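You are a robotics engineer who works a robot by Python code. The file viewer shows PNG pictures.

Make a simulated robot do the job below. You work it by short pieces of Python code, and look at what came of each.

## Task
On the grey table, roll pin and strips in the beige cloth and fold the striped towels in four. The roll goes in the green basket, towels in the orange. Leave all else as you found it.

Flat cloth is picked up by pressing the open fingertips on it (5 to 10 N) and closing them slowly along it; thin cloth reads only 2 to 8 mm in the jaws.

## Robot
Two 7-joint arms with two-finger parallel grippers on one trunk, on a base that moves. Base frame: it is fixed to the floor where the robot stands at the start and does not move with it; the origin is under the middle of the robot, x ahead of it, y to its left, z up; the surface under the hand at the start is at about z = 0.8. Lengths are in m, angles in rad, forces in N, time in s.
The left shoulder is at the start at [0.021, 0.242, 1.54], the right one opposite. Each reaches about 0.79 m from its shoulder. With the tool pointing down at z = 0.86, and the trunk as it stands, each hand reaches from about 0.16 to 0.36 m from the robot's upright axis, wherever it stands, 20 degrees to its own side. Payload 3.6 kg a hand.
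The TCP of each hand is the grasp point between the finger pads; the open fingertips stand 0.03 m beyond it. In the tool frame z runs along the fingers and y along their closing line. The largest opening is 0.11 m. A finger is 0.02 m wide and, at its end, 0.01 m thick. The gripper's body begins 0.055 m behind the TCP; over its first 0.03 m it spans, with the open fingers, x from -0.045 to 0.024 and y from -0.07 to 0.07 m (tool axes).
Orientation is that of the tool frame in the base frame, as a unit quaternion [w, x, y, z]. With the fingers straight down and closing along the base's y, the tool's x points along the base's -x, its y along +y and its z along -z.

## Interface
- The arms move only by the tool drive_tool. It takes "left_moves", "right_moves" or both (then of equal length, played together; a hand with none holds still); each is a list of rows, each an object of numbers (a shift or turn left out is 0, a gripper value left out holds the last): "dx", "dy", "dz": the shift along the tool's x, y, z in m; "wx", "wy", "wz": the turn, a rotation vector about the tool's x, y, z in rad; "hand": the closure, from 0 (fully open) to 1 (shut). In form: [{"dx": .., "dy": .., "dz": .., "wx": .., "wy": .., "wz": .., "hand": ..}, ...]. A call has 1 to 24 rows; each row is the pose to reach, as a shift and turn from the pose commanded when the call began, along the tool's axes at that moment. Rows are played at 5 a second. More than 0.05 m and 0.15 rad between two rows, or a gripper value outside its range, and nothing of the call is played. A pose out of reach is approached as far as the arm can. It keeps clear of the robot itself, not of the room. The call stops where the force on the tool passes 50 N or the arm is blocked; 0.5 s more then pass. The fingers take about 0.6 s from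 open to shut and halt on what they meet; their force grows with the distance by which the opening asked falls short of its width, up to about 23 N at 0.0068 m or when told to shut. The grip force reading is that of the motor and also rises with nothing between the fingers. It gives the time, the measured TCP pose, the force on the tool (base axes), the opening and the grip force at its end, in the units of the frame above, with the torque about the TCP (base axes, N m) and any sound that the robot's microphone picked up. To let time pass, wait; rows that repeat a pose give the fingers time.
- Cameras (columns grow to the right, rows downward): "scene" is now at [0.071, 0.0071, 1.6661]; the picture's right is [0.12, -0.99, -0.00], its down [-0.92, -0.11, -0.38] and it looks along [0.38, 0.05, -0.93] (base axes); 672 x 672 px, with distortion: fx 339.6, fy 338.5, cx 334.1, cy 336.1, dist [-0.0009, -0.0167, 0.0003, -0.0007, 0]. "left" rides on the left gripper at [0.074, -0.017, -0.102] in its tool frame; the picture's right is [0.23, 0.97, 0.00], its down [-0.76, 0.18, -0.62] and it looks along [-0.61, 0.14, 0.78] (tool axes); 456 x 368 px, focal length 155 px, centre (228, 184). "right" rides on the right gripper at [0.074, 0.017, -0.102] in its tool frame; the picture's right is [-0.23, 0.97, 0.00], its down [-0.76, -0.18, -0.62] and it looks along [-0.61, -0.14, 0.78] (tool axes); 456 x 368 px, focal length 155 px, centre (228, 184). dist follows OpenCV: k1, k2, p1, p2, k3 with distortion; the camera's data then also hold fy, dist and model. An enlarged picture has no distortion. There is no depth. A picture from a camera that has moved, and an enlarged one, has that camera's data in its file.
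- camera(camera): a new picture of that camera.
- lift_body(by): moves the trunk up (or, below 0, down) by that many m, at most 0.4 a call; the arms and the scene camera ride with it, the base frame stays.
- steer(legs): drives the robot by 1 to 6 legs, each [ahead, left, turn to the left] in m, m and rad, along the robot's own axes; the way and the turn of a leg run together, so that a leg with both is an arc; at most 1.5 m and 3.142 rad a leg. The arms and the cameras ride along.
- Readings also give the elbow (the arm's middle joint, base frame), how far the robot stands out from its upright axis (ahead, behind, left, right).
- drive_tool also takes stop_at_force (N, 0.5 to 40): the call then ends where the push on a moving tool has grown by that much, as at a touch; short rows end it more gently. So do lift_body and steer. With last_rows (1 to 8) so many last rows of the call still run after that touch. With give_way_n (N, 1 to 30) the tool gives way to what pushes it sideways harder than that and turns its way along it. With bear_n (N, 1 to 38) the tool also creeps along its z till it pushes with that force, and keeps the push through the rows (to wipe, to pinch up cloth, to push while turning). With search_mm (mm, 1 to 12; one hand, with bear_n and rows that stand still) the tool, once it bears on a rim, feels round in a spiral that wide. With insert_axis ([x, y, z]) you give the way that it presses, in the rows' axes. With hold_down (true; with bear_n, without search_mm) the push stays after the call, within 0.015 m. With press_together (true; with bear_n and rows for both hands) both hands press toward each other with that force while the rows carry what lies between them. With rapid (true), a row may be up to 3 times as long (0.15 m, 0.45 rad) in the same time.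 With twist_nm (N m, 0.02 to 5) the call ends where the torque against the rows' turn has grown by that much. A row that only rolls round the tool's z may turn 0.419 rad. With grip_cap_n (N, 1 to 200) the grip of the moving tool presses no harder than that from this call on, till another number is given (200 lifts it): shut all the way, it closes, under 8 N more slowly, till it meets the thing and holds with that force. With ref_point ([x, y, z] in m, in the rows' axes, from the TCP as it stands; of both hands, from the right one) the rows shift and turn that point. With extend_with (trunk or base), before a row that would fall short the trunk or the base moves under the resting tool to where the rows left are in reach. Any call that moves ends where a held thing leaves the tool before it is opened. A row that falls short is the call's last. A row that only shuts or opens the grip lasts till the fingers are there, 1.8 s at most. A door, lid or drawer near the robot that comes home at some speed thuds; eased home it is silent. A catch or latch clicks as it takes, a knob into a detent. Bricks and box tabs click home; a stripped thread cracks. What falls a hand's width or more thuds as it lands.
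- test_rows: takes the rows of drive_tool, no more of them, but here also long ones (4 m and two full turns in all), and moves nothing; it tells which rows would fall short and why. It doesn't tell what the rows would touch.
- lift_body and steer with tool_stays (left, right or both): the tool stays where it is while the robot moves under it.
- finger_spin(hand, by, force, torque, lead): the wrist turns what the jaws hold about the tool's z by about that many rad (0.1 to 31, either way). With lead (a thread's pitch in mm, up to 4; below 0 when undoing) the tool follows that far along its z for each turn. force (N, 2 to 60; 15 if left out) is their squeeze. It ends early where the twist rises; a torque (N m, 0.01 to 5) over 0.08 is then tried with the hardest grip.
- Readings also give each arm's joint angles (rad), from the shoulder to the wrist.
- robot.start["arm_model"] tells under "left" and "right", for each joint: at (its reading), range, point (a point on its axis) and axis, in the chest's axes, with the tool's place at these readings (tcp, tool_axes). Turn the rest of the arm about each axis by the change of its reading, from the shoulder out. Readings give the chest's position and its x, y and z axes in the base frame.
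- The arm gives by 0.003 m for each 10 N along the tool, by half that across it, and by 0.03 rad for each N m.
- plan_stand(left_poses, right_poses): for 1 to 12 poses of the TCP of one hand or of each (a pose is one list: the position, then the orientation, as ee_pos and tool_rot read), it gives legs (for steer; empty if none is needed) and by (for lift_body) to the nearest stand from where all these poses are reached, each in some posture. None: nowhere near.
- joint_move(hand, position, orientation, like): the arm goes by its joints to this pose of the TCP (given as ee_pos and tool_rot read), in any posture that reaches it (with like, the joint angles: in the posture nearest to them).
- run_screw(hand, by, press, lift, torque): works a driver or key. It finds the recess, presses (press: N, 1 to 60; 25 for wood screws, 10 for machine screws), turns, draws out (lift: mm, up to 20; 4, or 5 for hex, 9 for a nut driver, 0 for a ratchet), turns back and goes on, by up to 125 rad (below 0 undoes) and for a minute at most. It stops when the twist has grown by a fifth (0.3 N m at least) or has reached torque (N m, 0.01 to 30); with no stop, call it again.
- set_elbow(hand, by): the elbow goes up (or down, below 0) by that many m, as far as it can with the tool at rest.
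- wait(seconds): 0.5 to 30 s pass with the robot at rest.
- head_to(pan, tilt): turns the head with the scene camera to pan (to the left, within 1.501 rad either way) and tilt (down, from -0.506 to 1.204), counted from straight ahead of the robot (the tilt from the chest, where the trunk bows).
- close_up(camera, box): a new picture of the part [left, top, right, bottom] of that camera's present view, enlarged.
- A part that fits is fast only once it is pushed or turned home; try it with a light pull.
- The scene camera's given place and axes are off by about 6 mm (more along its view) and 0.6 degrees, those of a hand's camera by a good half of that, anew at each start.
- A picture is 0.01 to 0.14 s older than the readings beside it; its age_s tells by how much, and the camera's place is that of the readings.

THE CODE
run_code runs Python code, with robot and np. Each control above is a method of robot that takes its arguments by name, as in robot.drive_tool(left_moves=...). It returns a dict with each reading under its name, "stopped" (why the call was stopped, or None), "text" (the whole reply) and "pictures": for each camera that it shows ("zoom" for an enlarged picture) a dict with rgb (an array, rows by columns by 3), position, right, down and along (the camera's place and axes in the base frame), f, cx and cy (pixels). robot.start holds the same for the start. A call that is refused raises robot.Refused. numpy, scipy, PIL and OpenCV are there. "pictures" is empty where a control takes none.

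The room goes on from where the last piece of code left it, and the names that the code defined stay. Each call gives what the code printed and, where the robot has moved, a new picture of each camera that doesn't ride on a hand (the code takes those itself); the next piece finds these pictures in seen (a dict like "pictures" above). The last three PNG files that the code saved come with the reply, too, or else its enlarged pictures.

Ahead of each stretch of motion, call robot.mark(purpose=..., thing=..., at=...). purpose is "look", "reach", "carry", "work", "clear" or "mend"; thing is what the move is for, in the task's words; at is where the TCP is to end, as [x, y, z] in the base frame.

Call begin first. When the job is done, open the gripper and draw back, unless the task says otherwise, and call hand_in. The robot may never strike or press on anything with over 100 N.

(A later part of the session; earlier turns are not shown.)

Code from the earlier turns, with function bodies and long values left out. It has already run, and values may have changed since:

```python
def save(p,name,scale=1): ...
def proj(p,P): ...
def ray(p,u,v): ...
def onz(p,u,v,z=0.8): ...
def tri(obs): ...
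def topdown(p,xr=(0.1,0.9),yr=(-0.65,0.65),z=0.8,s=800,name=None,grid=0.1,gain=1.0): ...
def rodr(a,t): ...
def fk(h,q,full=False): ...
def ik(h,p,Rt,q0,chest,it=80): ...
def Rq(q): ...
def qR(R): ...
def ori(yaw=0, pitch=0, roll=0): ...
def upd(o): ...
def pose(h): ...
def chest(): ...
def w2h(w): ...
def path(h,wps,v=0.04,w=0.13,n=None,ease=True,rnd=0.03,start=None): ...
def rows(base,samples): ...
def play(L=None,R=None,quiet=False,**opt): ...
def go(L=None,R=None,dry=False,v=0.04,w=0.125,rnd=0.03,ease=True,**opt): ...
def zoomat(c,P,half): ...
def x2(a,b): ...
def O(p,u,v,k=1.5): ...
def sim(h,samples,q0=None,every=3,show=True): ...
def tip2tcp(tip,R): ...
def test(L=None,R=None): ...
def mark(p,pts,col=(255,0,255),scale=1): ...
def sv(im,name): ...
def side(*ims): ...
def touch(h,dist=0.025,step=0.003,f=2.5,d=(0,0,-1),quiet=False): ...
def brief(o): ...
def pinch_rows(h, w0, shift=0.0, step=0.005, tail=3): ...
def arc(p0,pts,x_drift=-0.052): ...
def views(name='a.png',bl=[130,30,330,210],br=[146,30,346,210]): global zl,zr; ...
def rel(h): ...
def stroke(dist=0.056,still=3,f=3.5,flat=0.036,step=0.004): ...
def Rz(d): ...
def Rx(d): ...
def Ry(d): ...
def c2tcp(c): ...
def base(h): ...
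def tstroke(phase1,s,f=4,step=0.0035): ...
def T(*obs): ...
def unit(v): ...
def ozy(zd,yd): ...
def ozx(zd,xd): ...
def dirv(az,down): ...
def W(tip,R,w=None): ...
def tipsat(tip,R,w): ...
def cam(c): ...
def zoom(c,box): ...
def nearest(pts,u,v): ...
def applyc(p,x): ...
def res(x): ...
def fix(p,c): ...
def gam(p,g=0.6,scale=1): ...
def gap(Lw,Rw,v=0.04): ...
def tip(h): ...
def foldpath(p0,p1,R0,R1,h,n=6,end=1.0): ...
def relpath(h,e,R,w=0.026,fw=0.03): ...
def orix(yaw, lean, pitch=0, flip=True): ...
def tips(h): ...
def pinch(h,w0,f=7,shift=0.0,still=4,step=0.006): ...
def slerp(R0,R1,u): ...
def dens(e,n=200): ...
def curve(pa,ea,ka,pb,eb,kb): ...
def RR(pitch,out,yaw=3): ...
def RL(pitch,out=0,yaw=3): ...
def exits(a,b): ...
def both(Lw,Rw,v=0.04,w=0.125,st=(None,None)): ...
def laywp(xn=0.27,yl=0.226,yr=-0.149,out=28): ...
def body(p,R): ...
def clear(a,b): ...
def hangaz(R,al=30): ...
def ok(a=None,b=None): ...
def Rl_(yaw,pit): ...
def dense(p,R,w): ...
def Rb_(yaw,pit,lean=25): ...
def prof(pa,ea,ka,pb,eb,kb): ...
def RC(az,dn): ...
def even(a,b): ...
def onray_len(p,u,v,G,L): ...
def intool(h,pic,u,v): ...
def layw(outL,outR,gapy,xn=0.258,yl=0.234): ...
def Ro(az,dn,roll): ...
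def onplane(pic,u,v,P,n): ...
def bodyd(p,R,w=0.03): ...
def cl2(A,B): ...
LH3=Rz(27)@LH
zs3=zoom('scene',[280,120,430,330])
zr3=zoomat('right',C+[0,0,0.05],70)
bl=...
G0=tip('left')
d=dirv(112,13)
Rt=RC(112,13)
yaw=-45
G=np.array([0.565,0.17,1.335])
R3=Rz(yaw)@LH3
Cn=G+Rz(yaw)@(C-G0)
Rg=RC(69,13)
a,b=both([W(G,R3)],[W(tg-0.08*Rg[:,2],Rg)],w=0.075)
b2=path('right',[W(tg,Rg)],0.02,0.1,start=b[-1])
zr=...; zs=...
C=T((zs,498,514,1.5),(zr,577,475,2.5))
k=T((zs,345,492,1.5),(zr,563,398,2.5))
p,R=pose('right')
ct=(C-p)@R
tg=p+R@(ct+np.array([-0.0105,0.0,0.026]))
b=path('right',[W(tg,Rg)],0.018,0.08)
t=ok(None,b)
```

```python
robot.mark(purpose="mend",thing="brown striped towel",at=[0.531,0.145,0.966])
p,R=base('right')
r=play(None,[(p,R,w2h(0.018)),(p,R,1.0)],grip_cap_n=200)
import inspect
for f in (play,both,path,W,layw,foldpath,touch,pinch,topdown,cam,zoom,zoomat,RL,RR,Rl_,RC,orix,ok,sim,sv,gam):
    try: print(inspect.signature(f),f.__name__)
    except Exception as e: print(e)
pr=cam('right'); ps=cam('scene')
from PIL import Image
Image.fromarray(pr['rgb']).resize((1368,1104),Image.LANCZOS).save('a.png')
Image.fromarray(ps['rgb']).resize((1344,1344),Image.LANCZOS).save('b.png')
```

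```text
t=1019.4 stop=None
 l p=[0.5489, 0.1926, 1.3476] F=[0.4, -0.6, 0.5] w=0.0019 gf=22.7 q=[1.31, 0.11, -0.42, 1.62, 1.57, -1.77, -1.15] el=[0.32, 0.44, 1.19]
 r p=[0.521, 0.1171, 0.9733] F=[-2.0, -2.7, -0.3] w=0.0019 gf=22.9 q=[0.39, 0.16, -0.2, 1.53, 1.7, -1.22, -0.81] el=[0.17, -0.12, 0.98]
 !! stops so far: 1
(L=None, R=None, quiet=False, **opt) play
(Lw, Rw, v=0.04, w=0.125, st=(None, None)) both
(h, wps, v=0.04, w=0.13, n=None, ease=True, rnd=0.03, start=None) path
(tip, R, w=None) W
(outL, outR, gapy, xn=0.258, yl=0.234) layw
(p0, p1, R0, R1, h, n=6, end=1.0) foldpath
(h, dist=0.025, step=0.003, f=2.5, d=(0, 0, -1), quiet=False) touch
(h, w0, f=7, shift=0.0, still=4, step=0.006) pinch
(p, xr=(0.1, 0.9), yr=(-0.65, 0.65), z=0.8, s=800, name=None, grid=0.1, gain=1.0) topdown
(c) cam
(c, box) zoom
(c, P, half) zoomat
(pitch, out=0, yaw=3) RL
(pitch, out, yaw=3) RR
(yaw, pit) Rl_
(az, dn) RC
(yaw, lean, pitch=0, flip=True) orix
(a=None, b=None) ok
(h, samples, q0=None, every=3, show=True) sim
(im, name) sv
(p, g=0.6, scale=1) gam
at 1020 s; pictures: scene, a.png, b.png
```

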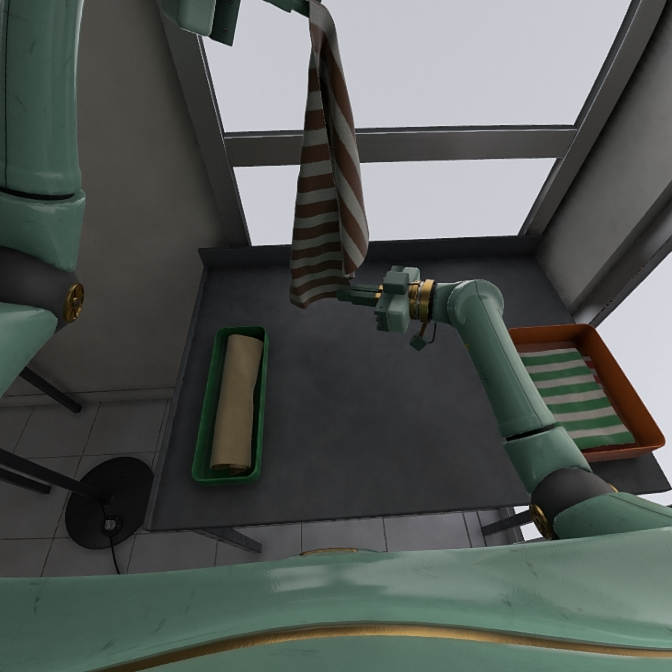

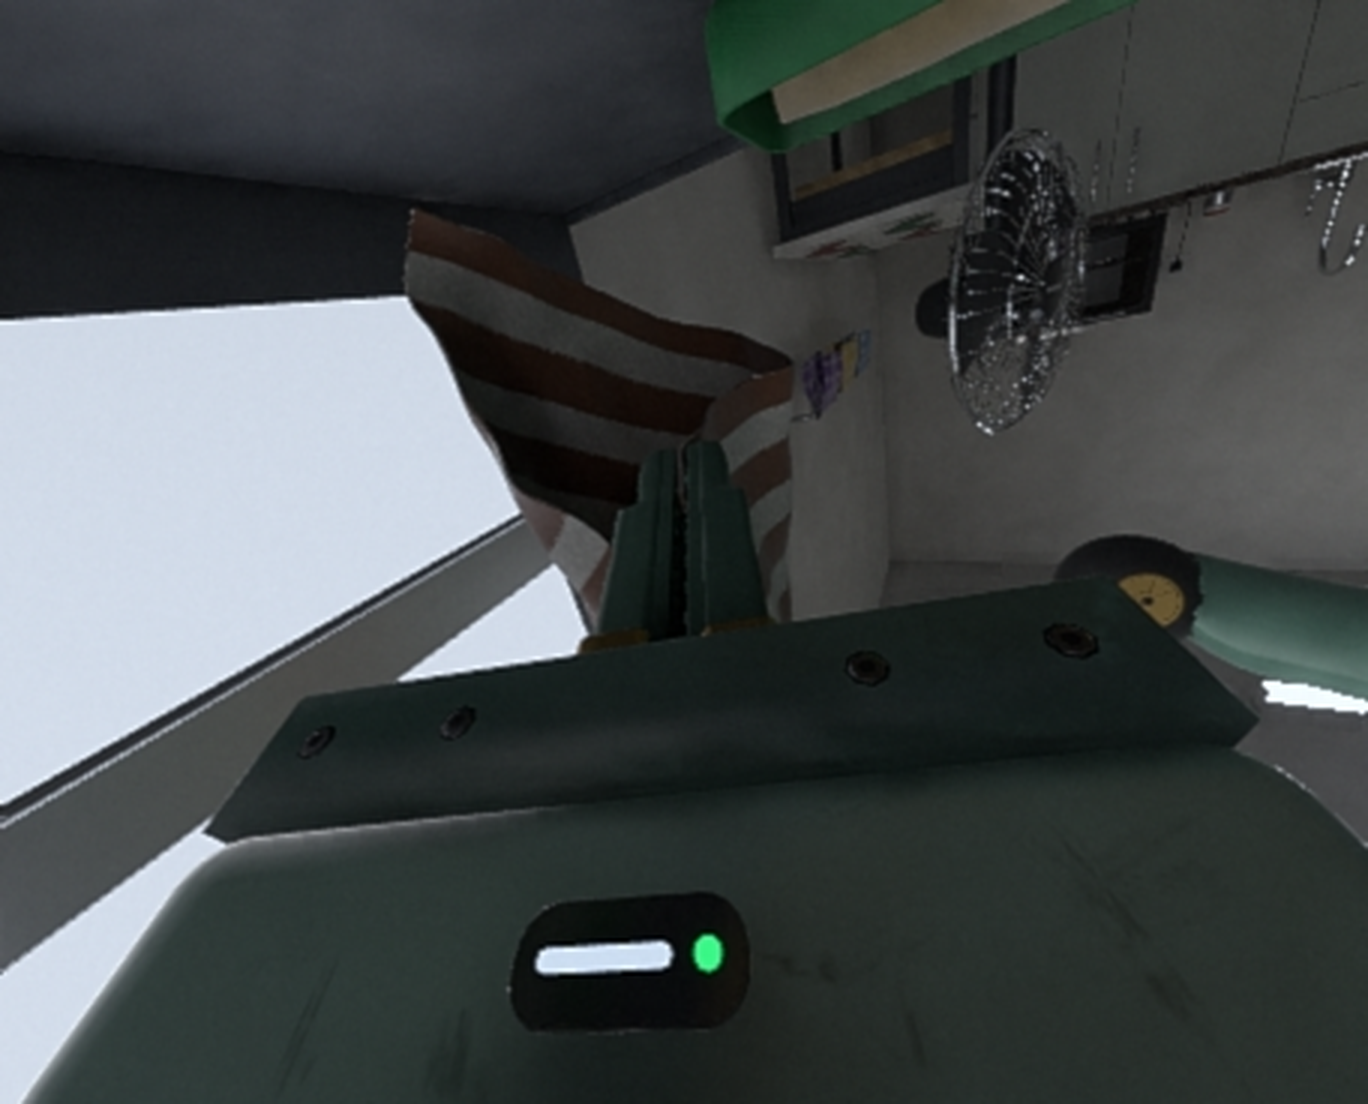

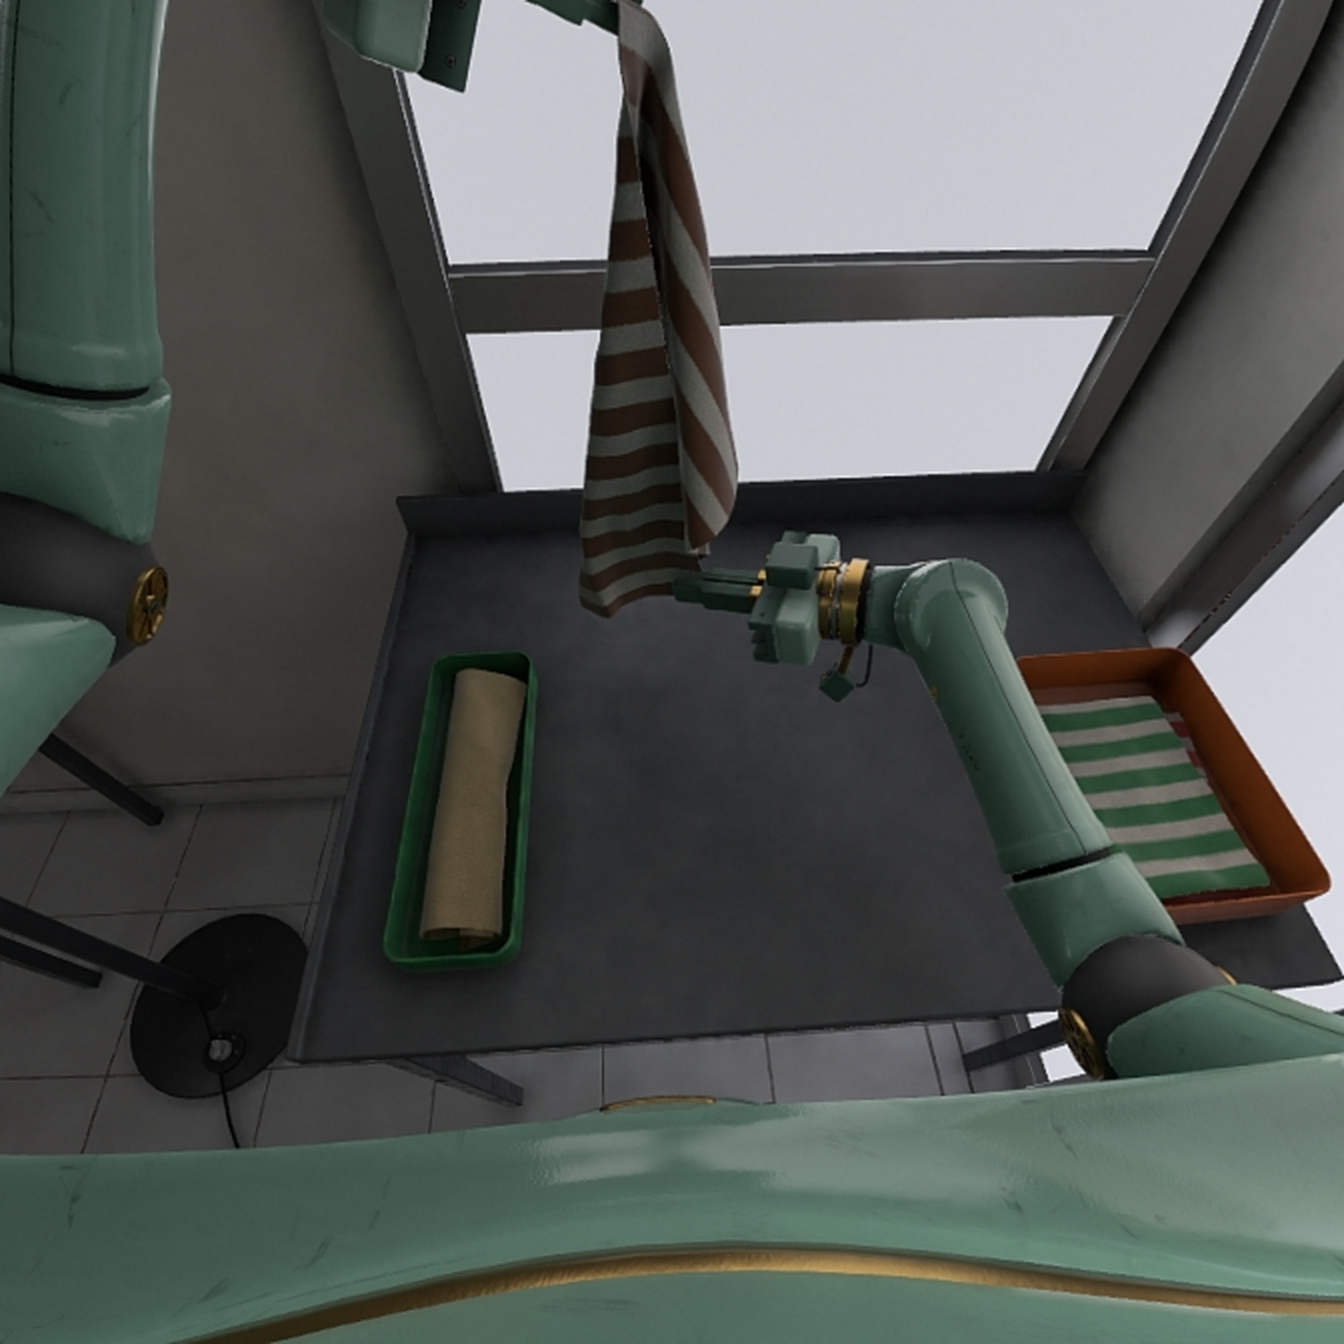

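```python
RL0=pose('left')[1]; RR0=pose('right')[1]
outL=outR=3
RLe,RRe=RL(45,outL),RR(45,outR)
print(tip('left'),tip('right'))
print(np.round(RL0,2)); print(np.round(RR0,2)); print(np.round(RLe,2)); print(np.round(RRe,2))
Lw=[W([0.57,0.20,1.285],slerp(RL0,RLe,0.33)),W([0.565,0.225,1.20],slerp(RL0,RLe,0.68)),W([0.56,0.231,1.10],RLe)]
Rw=[W([0.54,0.03,1.02],slerp(RR0,RRe,0.33)),W([0.562,-0.075,1.075],slerp(RR0,RRe,0.68)),W([0.579,-0.152,1.10],RRe)]
a,b=both(Lw,Rw,v=0.026,w=0.1)
print(len(a),len(b))
for x,y in zip(a,b):
    ta=x[0]+0.03*x[1][:,2]; tb=y[0]+0.03*y[1][:,2]
    print(np.round(ta,3),np.round(tb,3),round(np.linalg.norm(ta-tb),3))
print(ok(a,b))
print(layw(3,3,0.392,xn=0.26,yl=0.234))
```

```text
[0.5653 0.1708 1.3351] [0.5314 0.1444 0.9663]
[[ 0.82  0.18  0.55]
 [ 0.57 -0.39 -0.73]
 [ 0.08  0.91 -0.42]]
[[-0.09 -0.93  0.35]
 [-0.22  0.36  0.91]
 [-0.97  0.   -0.23]]
[[-0.09  0.71  0.7 ]
 [ 1.    0.04  0.09]
 [ 0.04  0.71 -0.71]]
[[ 0.02 -0.71  0.71]
 [-1.   -0.04 -0.02]
 [ 0.04 -0.71 -0.71]]
17 17
[0.566 0.174 1.33 ] [0.532 0.132 0.972] 0.362
[0.567 0.179 1.321] [0.534 0.113 0.981] 0.348
[0.568 0.185 1.311] [0.535 0.091 0.991] 0.335
[0.569 0.19  1.301] [0.537 0.068 1.002] 0.325
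[0.569 0.196 1.29 ] [0.539 0.046 1.013] 0.317
[0.569 0.202 1.277] [0.542 0.024 1.023] 0.311
[0.569 0.206 1.262] [0.545 0.004 1.033] 0.307
[0.568 0.211 1.246] [ 0.55  -0.015  1.043] 0.305
[0.567 0.216 1.23 ] [ 0.554 -0.035  1.053] 0.307
[0.566 0.22  1.214] [ 0.558 -0.055  1.064] 0.313
[0.565 0.224 1.197] [ 0.562 -0.073  1.073] 0.322
[0.564 0.226 1.178] [ 0.565 -0.09   1.079] 0.331
[0.563 0.228 1.158] [ 0.569 -0.106  1.084] 0.342
[0.562 0.229 1.138] [ 0.572 -0.122  1.089] 0.354
[0.561 0.23  1.121] [ 0.575 -0.135  1.094] 0.366
[0.561 0.231 1.108] [ 0.578 -0.146  1.098] 0.377
[0.56  0.231 1.1  ] [ 0.579 -0.152  1.1  ] 0.383
every row is in reach
([(array([0.5439, 0.2313, 1.0962]), array([[-0.0892,  0.7061,  0.7024],
       [ 0.9953,  0.037 ,  0.0892],
       [ 0.037 ,  0.7071, -0.7061]]), None), (array([0.5201, 0.2304, 1.0573]), array([[-0.0872,  0.7421,  0.6646],
       [ 0.9954,  0.0389,  0.0872],
       [ 0.0389,  0.6691, -0.7421]]), None), (array([0.352 , 0.2237, 0.9489]), array([[-0.0752,  0.8976,  0.4344],
       [ 0.9961,  0.047 ,  0.0752],
       [ 0.047 ,  0.4384, -0.8976]]), None), (array([0.2549, 0.2192, 0.8545]), array([[-0.0613,  0.9835,  0.1704],
       [ 0.9968,  0.0515,  0.0613],
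       [ 0.0515,  0.1736, -0.9835]]), None)], [(array([ 0.5628, -0.1575,  1.0962]), array([[ 0.0153, -0.7061,  0.7079],
       [-0.9992, -0.037 , -0.0153],
       [ 0.037 , -0.7071, -0.7061]]), None), (array([ 0.5389, -0.1585,  1.0573]), array([[ 0.0173, -0.7421,  0.67  ],
       [-0.9991, -0.0389, -0.0173],
       [ 0.0389, -0.6691, -0.7421]]), None), (array([ 0.3708, -0.1651,  0.9489]), array([[ 0.0294, -0.8976,  0.4399],
       [-0.9985, -0.047 , -0.0294],
       [ 0.047 , -0.4384, -0.8976]]), None), (array([ 0.2737, -0.1697,  0.8545]), array([[ 0.0432, -0.9835,  0.1759],
       [-0.9977, -0.0515, -0.0432],
       [ 0.0515, -0.1736, -0.9835]]), None)])
at 1020 s; pictures: scene
```

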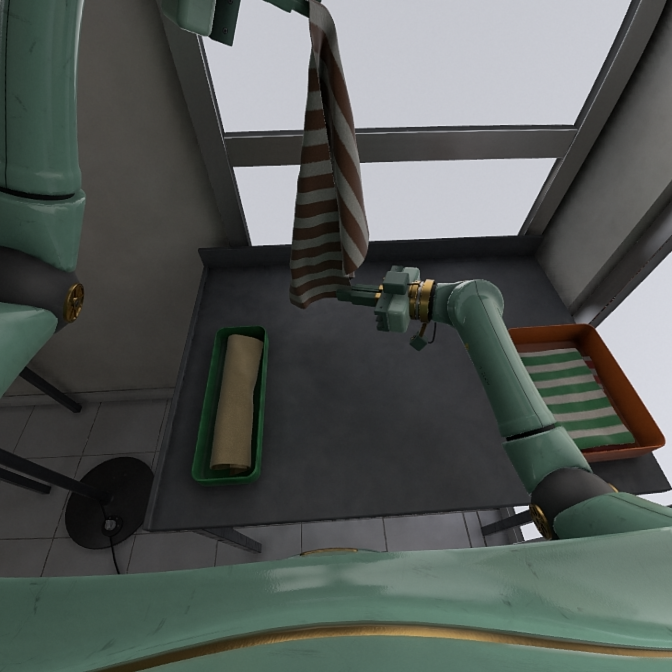

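```python
robot.mark(purpose="mend",thing="brown striped towel",at=[0.558,-0.153,1.121])
r=play(a,b)
ps=cam('scene'); pl=cam('left'); pr=cam('right')
z=zoom('scene',[170,60,600,490]); Image.fromarray(z['rgb']).save('a.png')
Image.fromarray(np.hstack([pl['rgb'],pr['rgb']])).resize((1824,736),Image.LANCZOS).save('b.png')
```

```text
t=1023.5 stop=None
 l p=[0.5383, 0.2287, 1.1213] F=[0.4, -0.7, 0.2] w=0.0019 gf=22.8 q=[1.0, 0.08, -0.82, 1.78, 0.97, -2.31, 0.1] el=[0.28, 0.42, 1.09]
 r p=[0.5573, -0.1519, 1.1201] F=[-1.2, -1.2, 0.9] w=0.0019 gf=23.3 q=[0.72, 0.8, -0.35, 2.0, 1.2, -1.87, -0.42] el=[0.22, -0.29, 1.1]
 !! stops so far: 1
at 1024 s; pictures: scene, a.png, b.png
```

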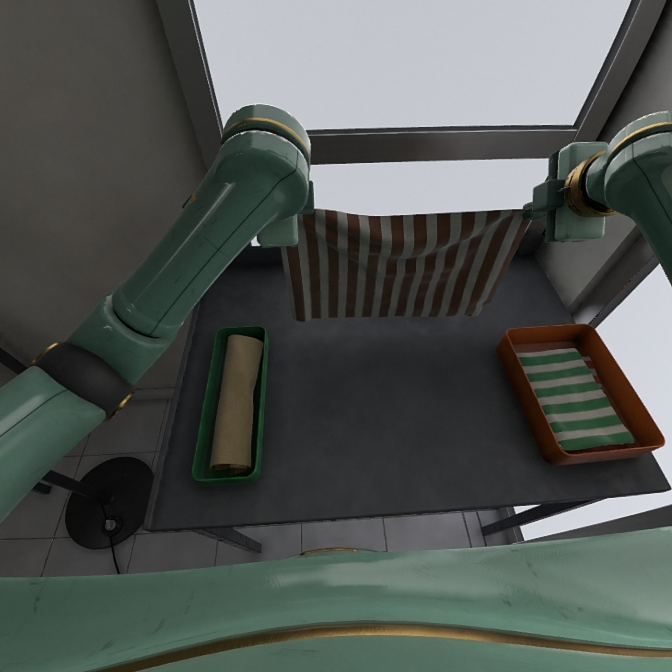

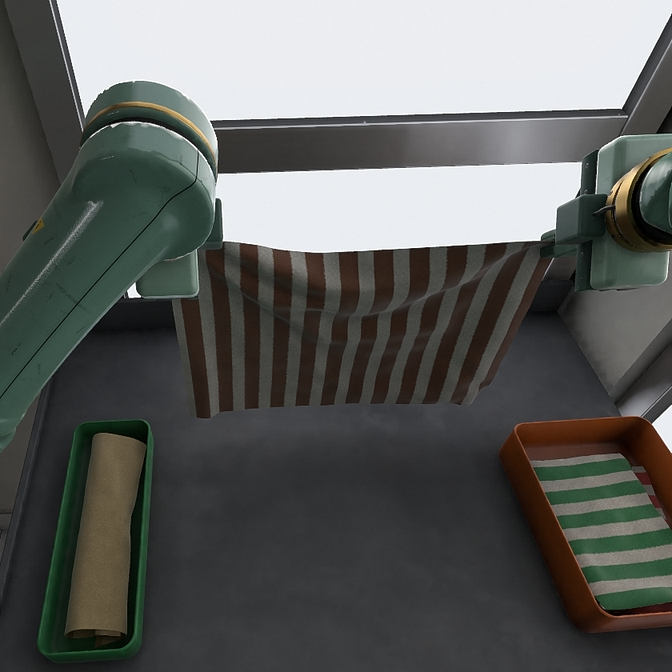

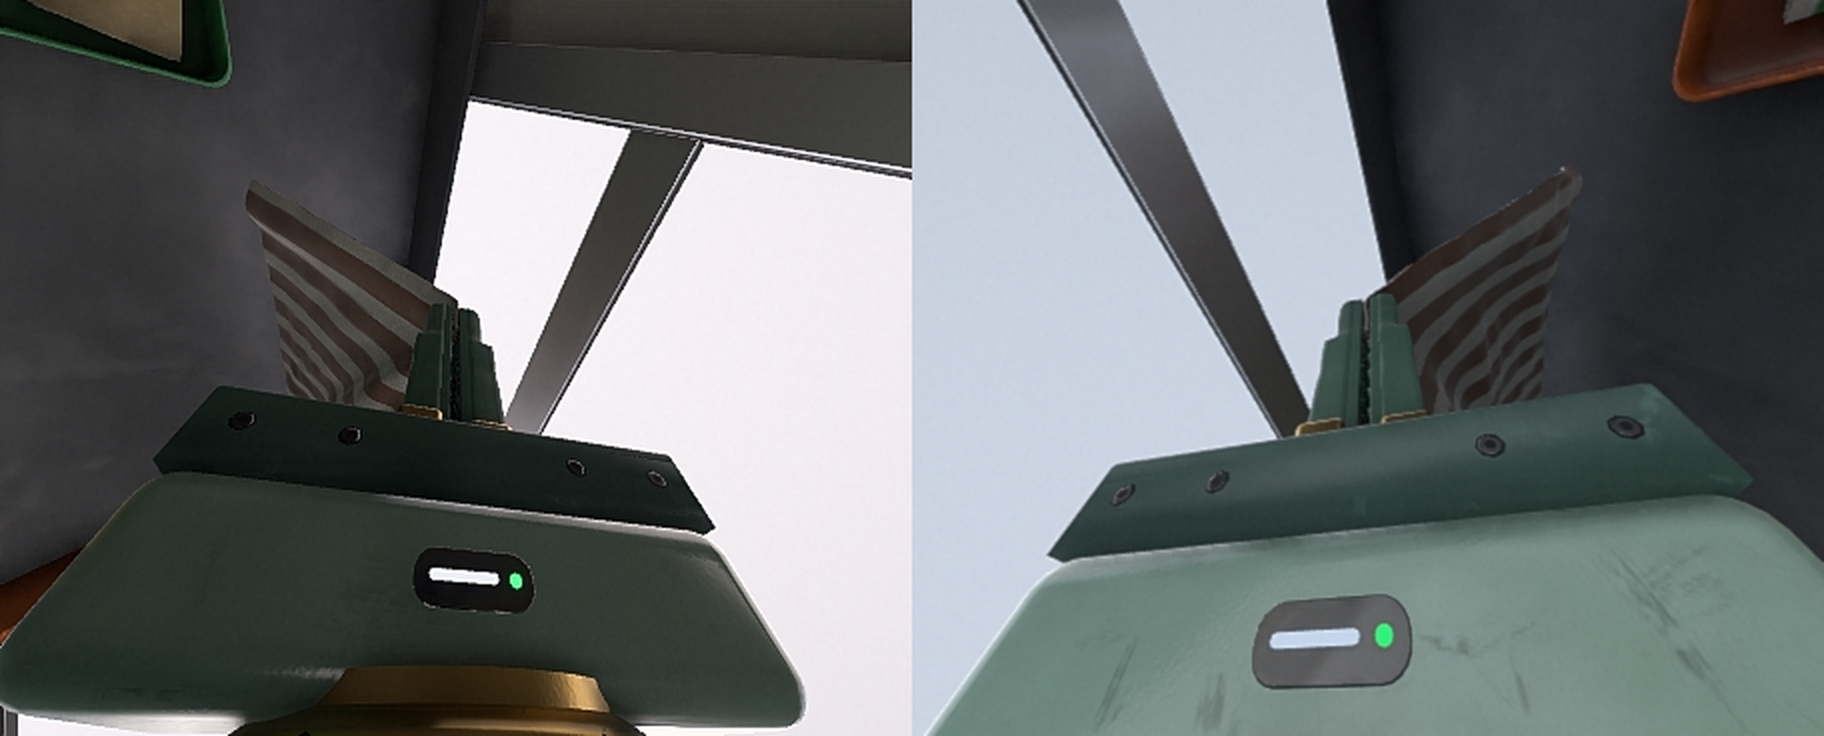

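```python
z=zoom('scene',[440,200,560,330]); z2=zoom('scene',[260,210,380,340])
Image.fromarray(np.hstack([gam(z2,0.7) if isinstance(gam(z2,0.7),np.ndarray) else np.array(gam(z2,0.7)),np.array(gam(z,0.7))])).save('a.png')
Lw,Rw=layw(outL,outR,0.393,xn=0.26,yl=0.234)
a,b=both(Lw,Rw,v=0.025,w=0.1)
print(len(a),ok(a,b))
```

```text
19 every row is in reach
at 1026 s; pictures: scene, a.png
```

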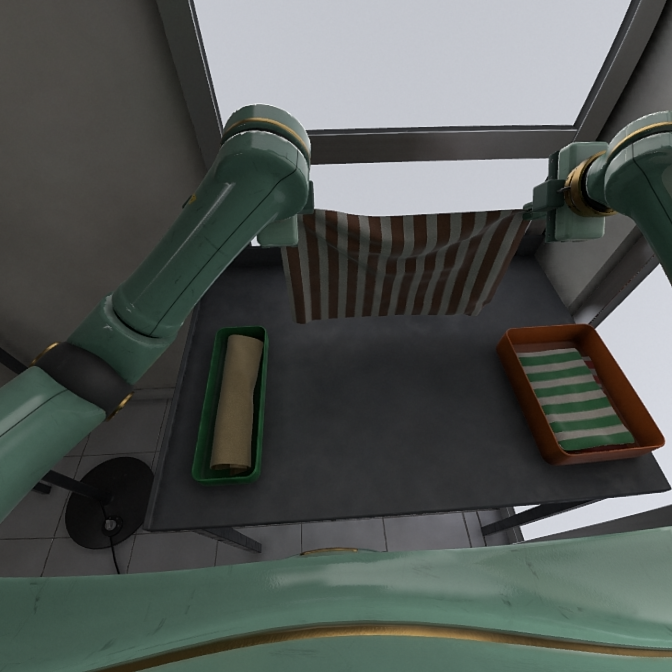

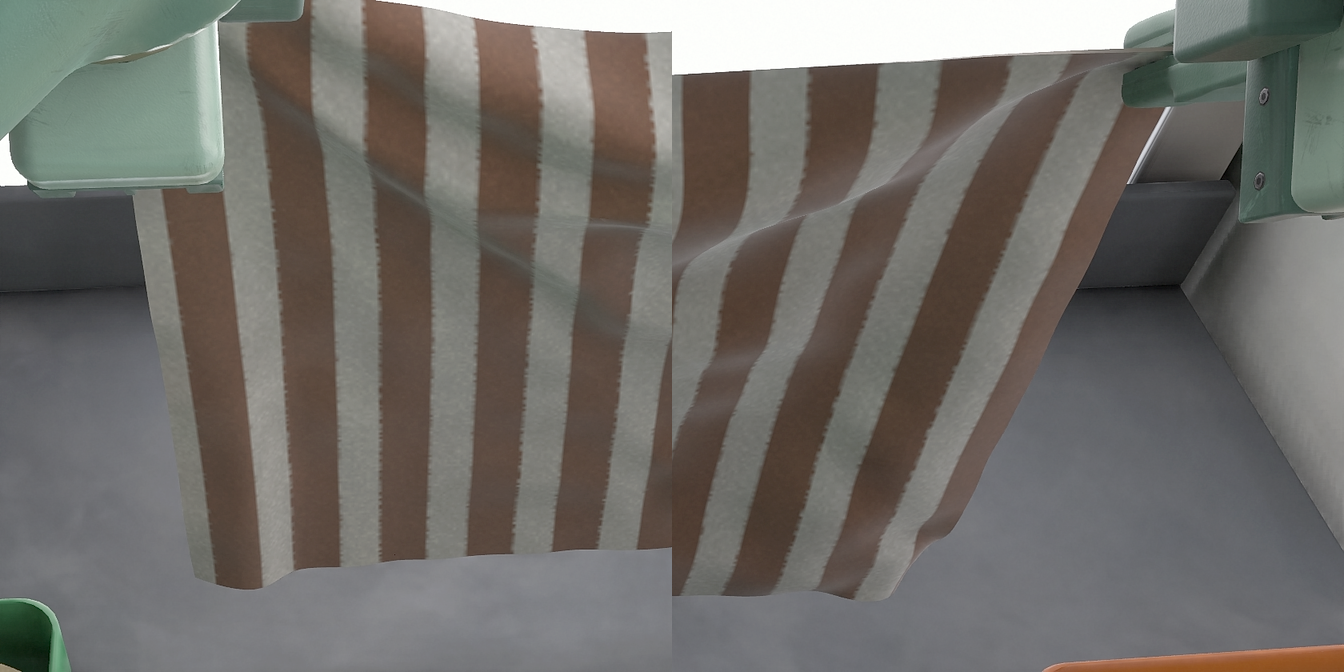

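```python
robot.mark(purpose="mend",thing="brown striped towel",at=[0.274,-0.170,0.8545])
r=play(a,b)
z=zoom('scene',[230,250,590,560]); Image.fromarray(z['rgb']).save('a.png')
topdown(z,(0.2,0.6),(-0.25,0.3),0.802,2000,name='b.png',grid=0.05,gain=1.5)
pl=cam('left'); pr=cam('right')
Image.fromarray(np.hstack([np.array(gam(pl,0.7)),np.array(gam(pr,0.7))])).resize((1824,736),Image.LANCZOS).save('c.png')
```

```text
t=1029.8 stop=None
 l p=[0.2537, 0.2182, 0.8555] F=[0.0, -0.3, 0.3] w=0.0019 gf=22.9 q=[0.21, 0.22, -1.01, 2.08, 1.02, -2.48, 0.42] el=[0.07, 0.44, 0.96]
 r p=[0.2736, -0.1696, 0.8542] F=[-0.4, -0.5, 0.3] w=0.0019 gf=22.7 q=[-0.31, 1.06, -0.3, 2.29, 1.03, -1.58, -0.29] el=[0.04, -0.36, 1.11]
 !! stops so far: 1
at 1030 s; pictures: scene, a.png, b.png, c.png
```

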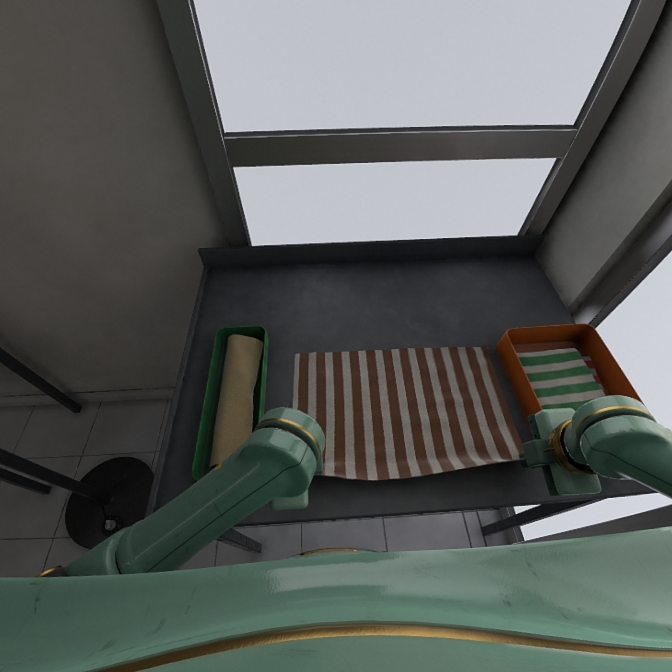

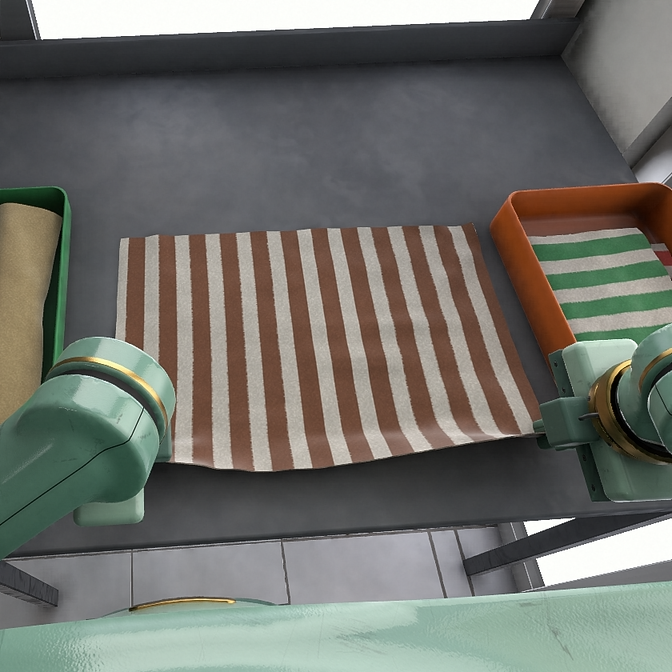

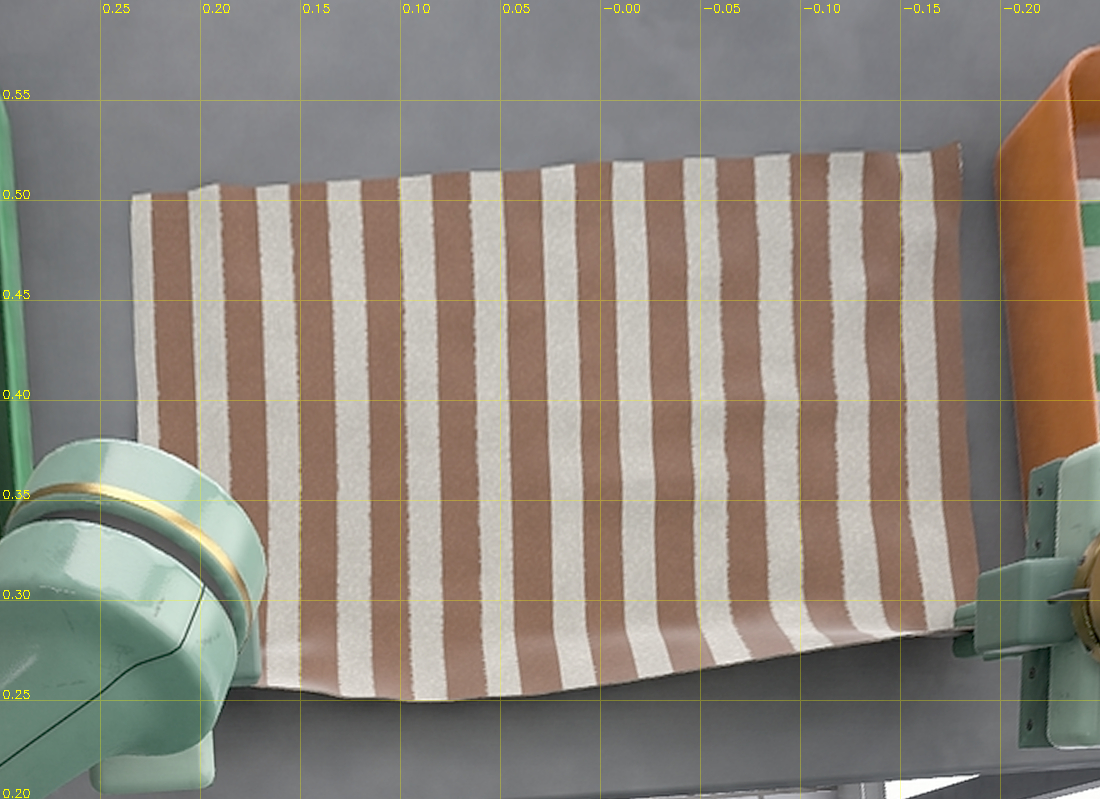

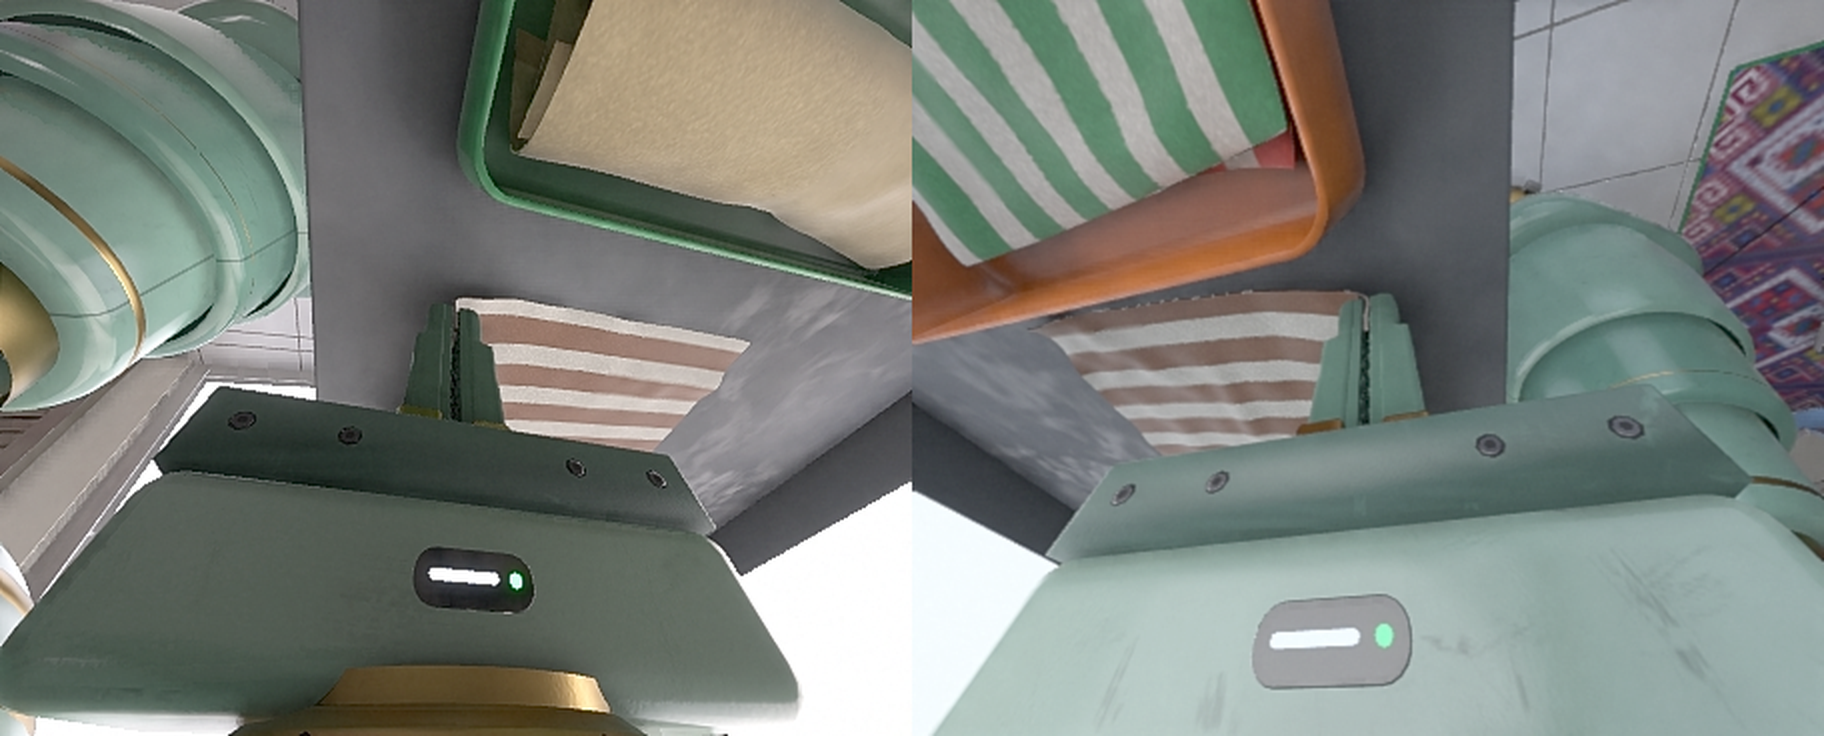

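```python
FL=np.array([0.503,0.234]);FR=np.array([0.526,-0.180])
EL=np.array([FL[0]-0.025,FL[1]-0.010,0.818]); ER=np.array([FR[0]-0.028,FR[1]+0.012,0.818])
print(EL,ER,np.linalg.norm(EL-ER),np.linalg.norm(tip('left')-tip('right')))
Lw=foldpath(tip('left'),EL,RL(10,outL),RL(-11,outL,3),0.085)
Rw=foldpath(tip('right'),ER,RR(10,outR),RR(-11,outR,3),0.085)
a,b=both(Lw,Rw,v=0.022)
t=ok(a,b);print(len(a),t)
if 'every row' in t:
    robot.mark(purpose="mend",thing="brown striped towel",at=[float(v) for v in b[-1][0]])
    r=play(a,b)
    z=zoom('scene',[230,250,590,560]); Image.fromarray(z['rgb']).save('a.png')
    topdown(z,(0.3,0.6),(-0.25,0.3),0.803,2000,name='b.png',grid=0.05,gain=1.5)
    pl=cam('left'); pr=cam('right')
    Image.fromarray(np.hstack([np.array(gam(pl,0.7)),np.array(gam(pr,0.7))])).resize((1824,736),Image.LANCZOS).save('c.png')
```

```text
[0.478 0.224 0.818] [ 0.498 -0.168  0.818] 0.39250987248730446 0.39130970057917636
16 every row is in reach
t=1033.5 stop=None
 l p=[0.4852, 0.2225, 0.8487] F=[0.3, -0.6, 0.4] w=0.0019 gf=23.1 q=[0.98, -0.09, -0.94, 0.76, 1.4, -2.02, -0.25] el=[0.28, 0.36, 1.09]
 r p=[0.5031, -0.1651, 0.8469] F=[-0.4, 0.0, 0.0] w=0.0019 gf=22.9 q=[0.77, 0.52, -0.61, 1.11, 1.48, -2.14, -0.6] el=[0.26, -0.22, 1.07]
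 !! stops so far: 1
at 1034 s; pictures: scene, a.png, b.png, c.png
```

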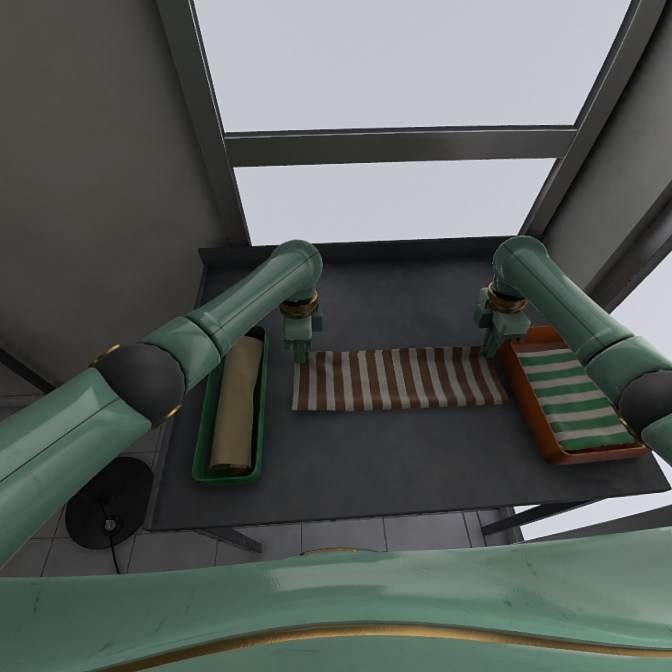

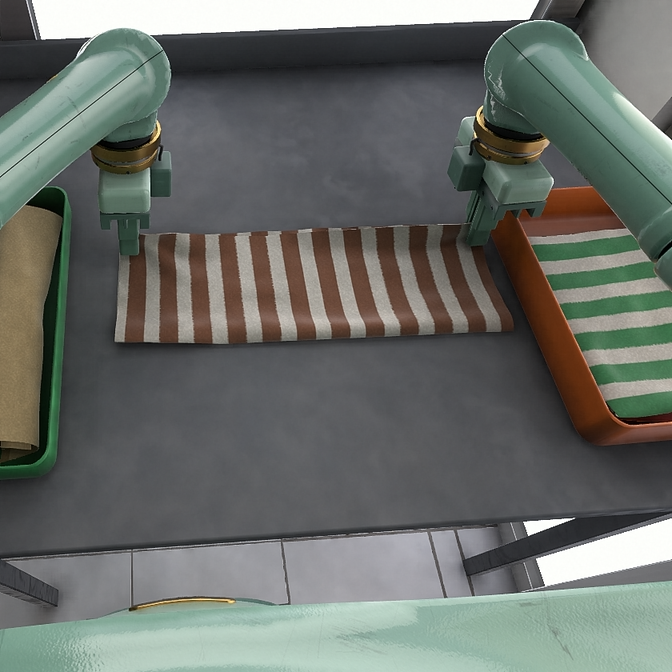

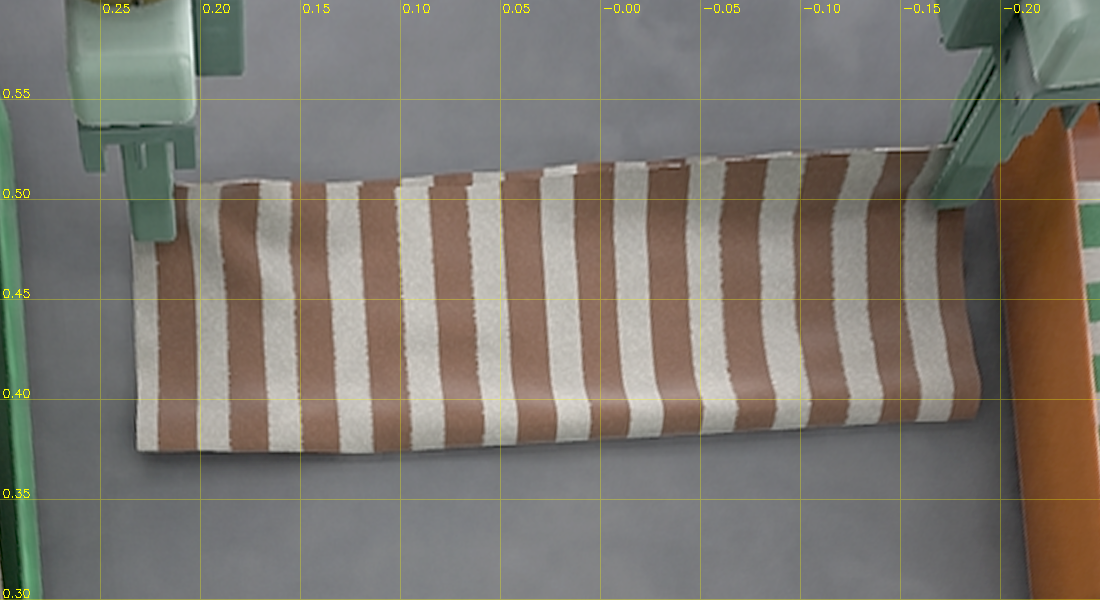

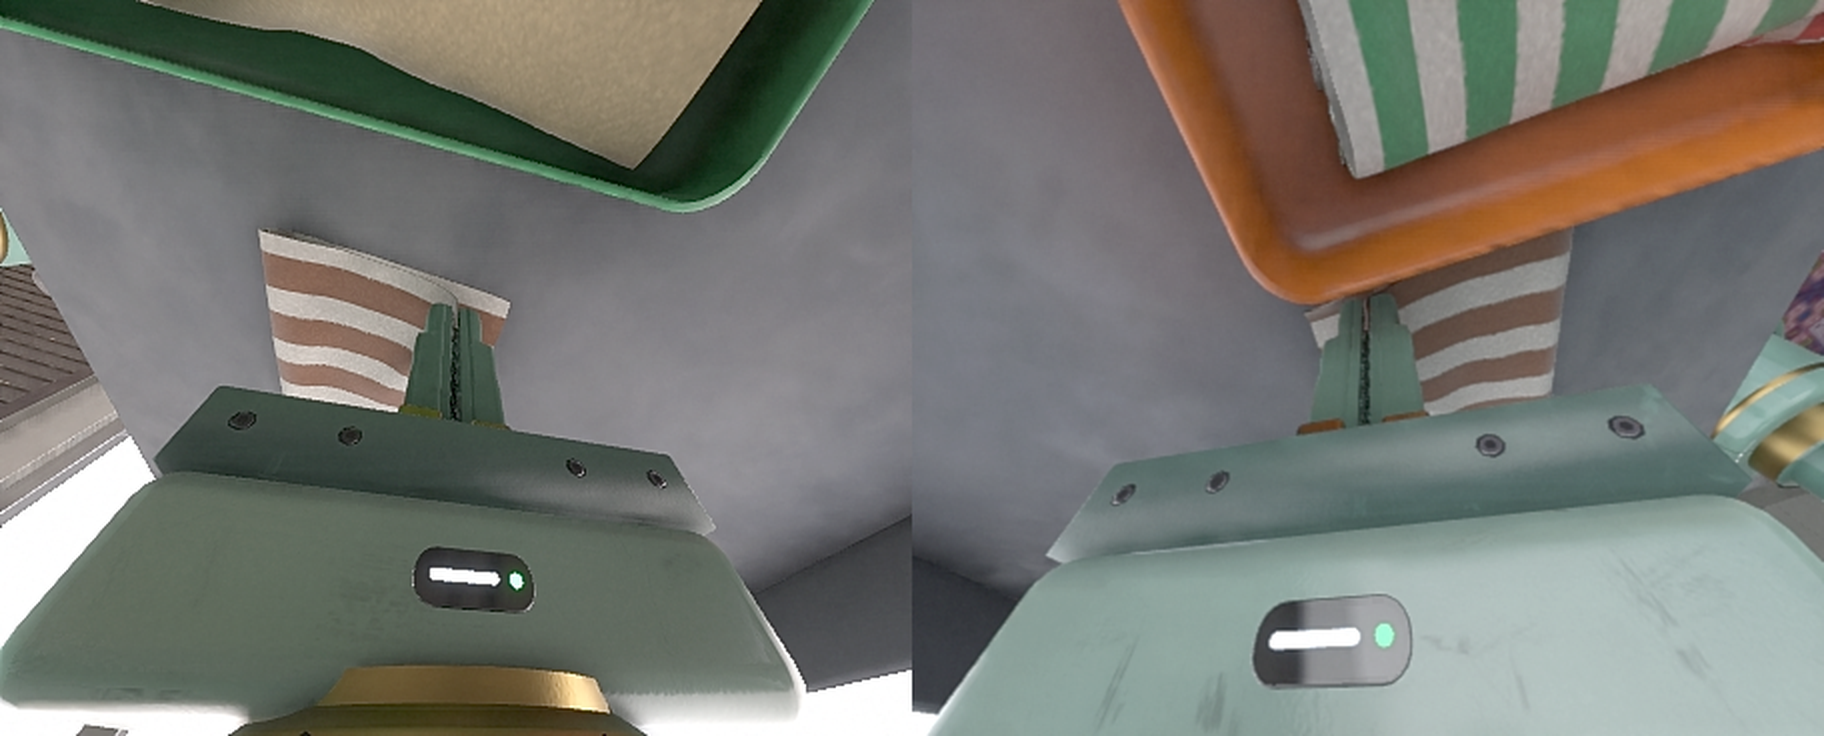

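```python
z=zoom('scene',[330,330,520,420]); z1=zoom('left',[115,95,275,215]); z2=zoom('right',[185,95,345,215])
Image.fromarray(np.array(gam(z,0.8))).resize((1344,int(1344*z['rgb'].shape[0]/z['rgb'].shape[1]))).save('a.png')
Image.fromarray(np.hstack([np.array(gam(z1,0.8)),np.array(gam(z2,0.8))])).resize((1824,int(912*z1['rgb'].shape[0]/z1['rgb'].shape[1]))).save('b.png')
print(z['rgb'].shape,z1['rgb'].shape)
```

```text
(672, 672, 3) (368, 456, 3)
at 1034 s; pictures: a.png, b.png
```

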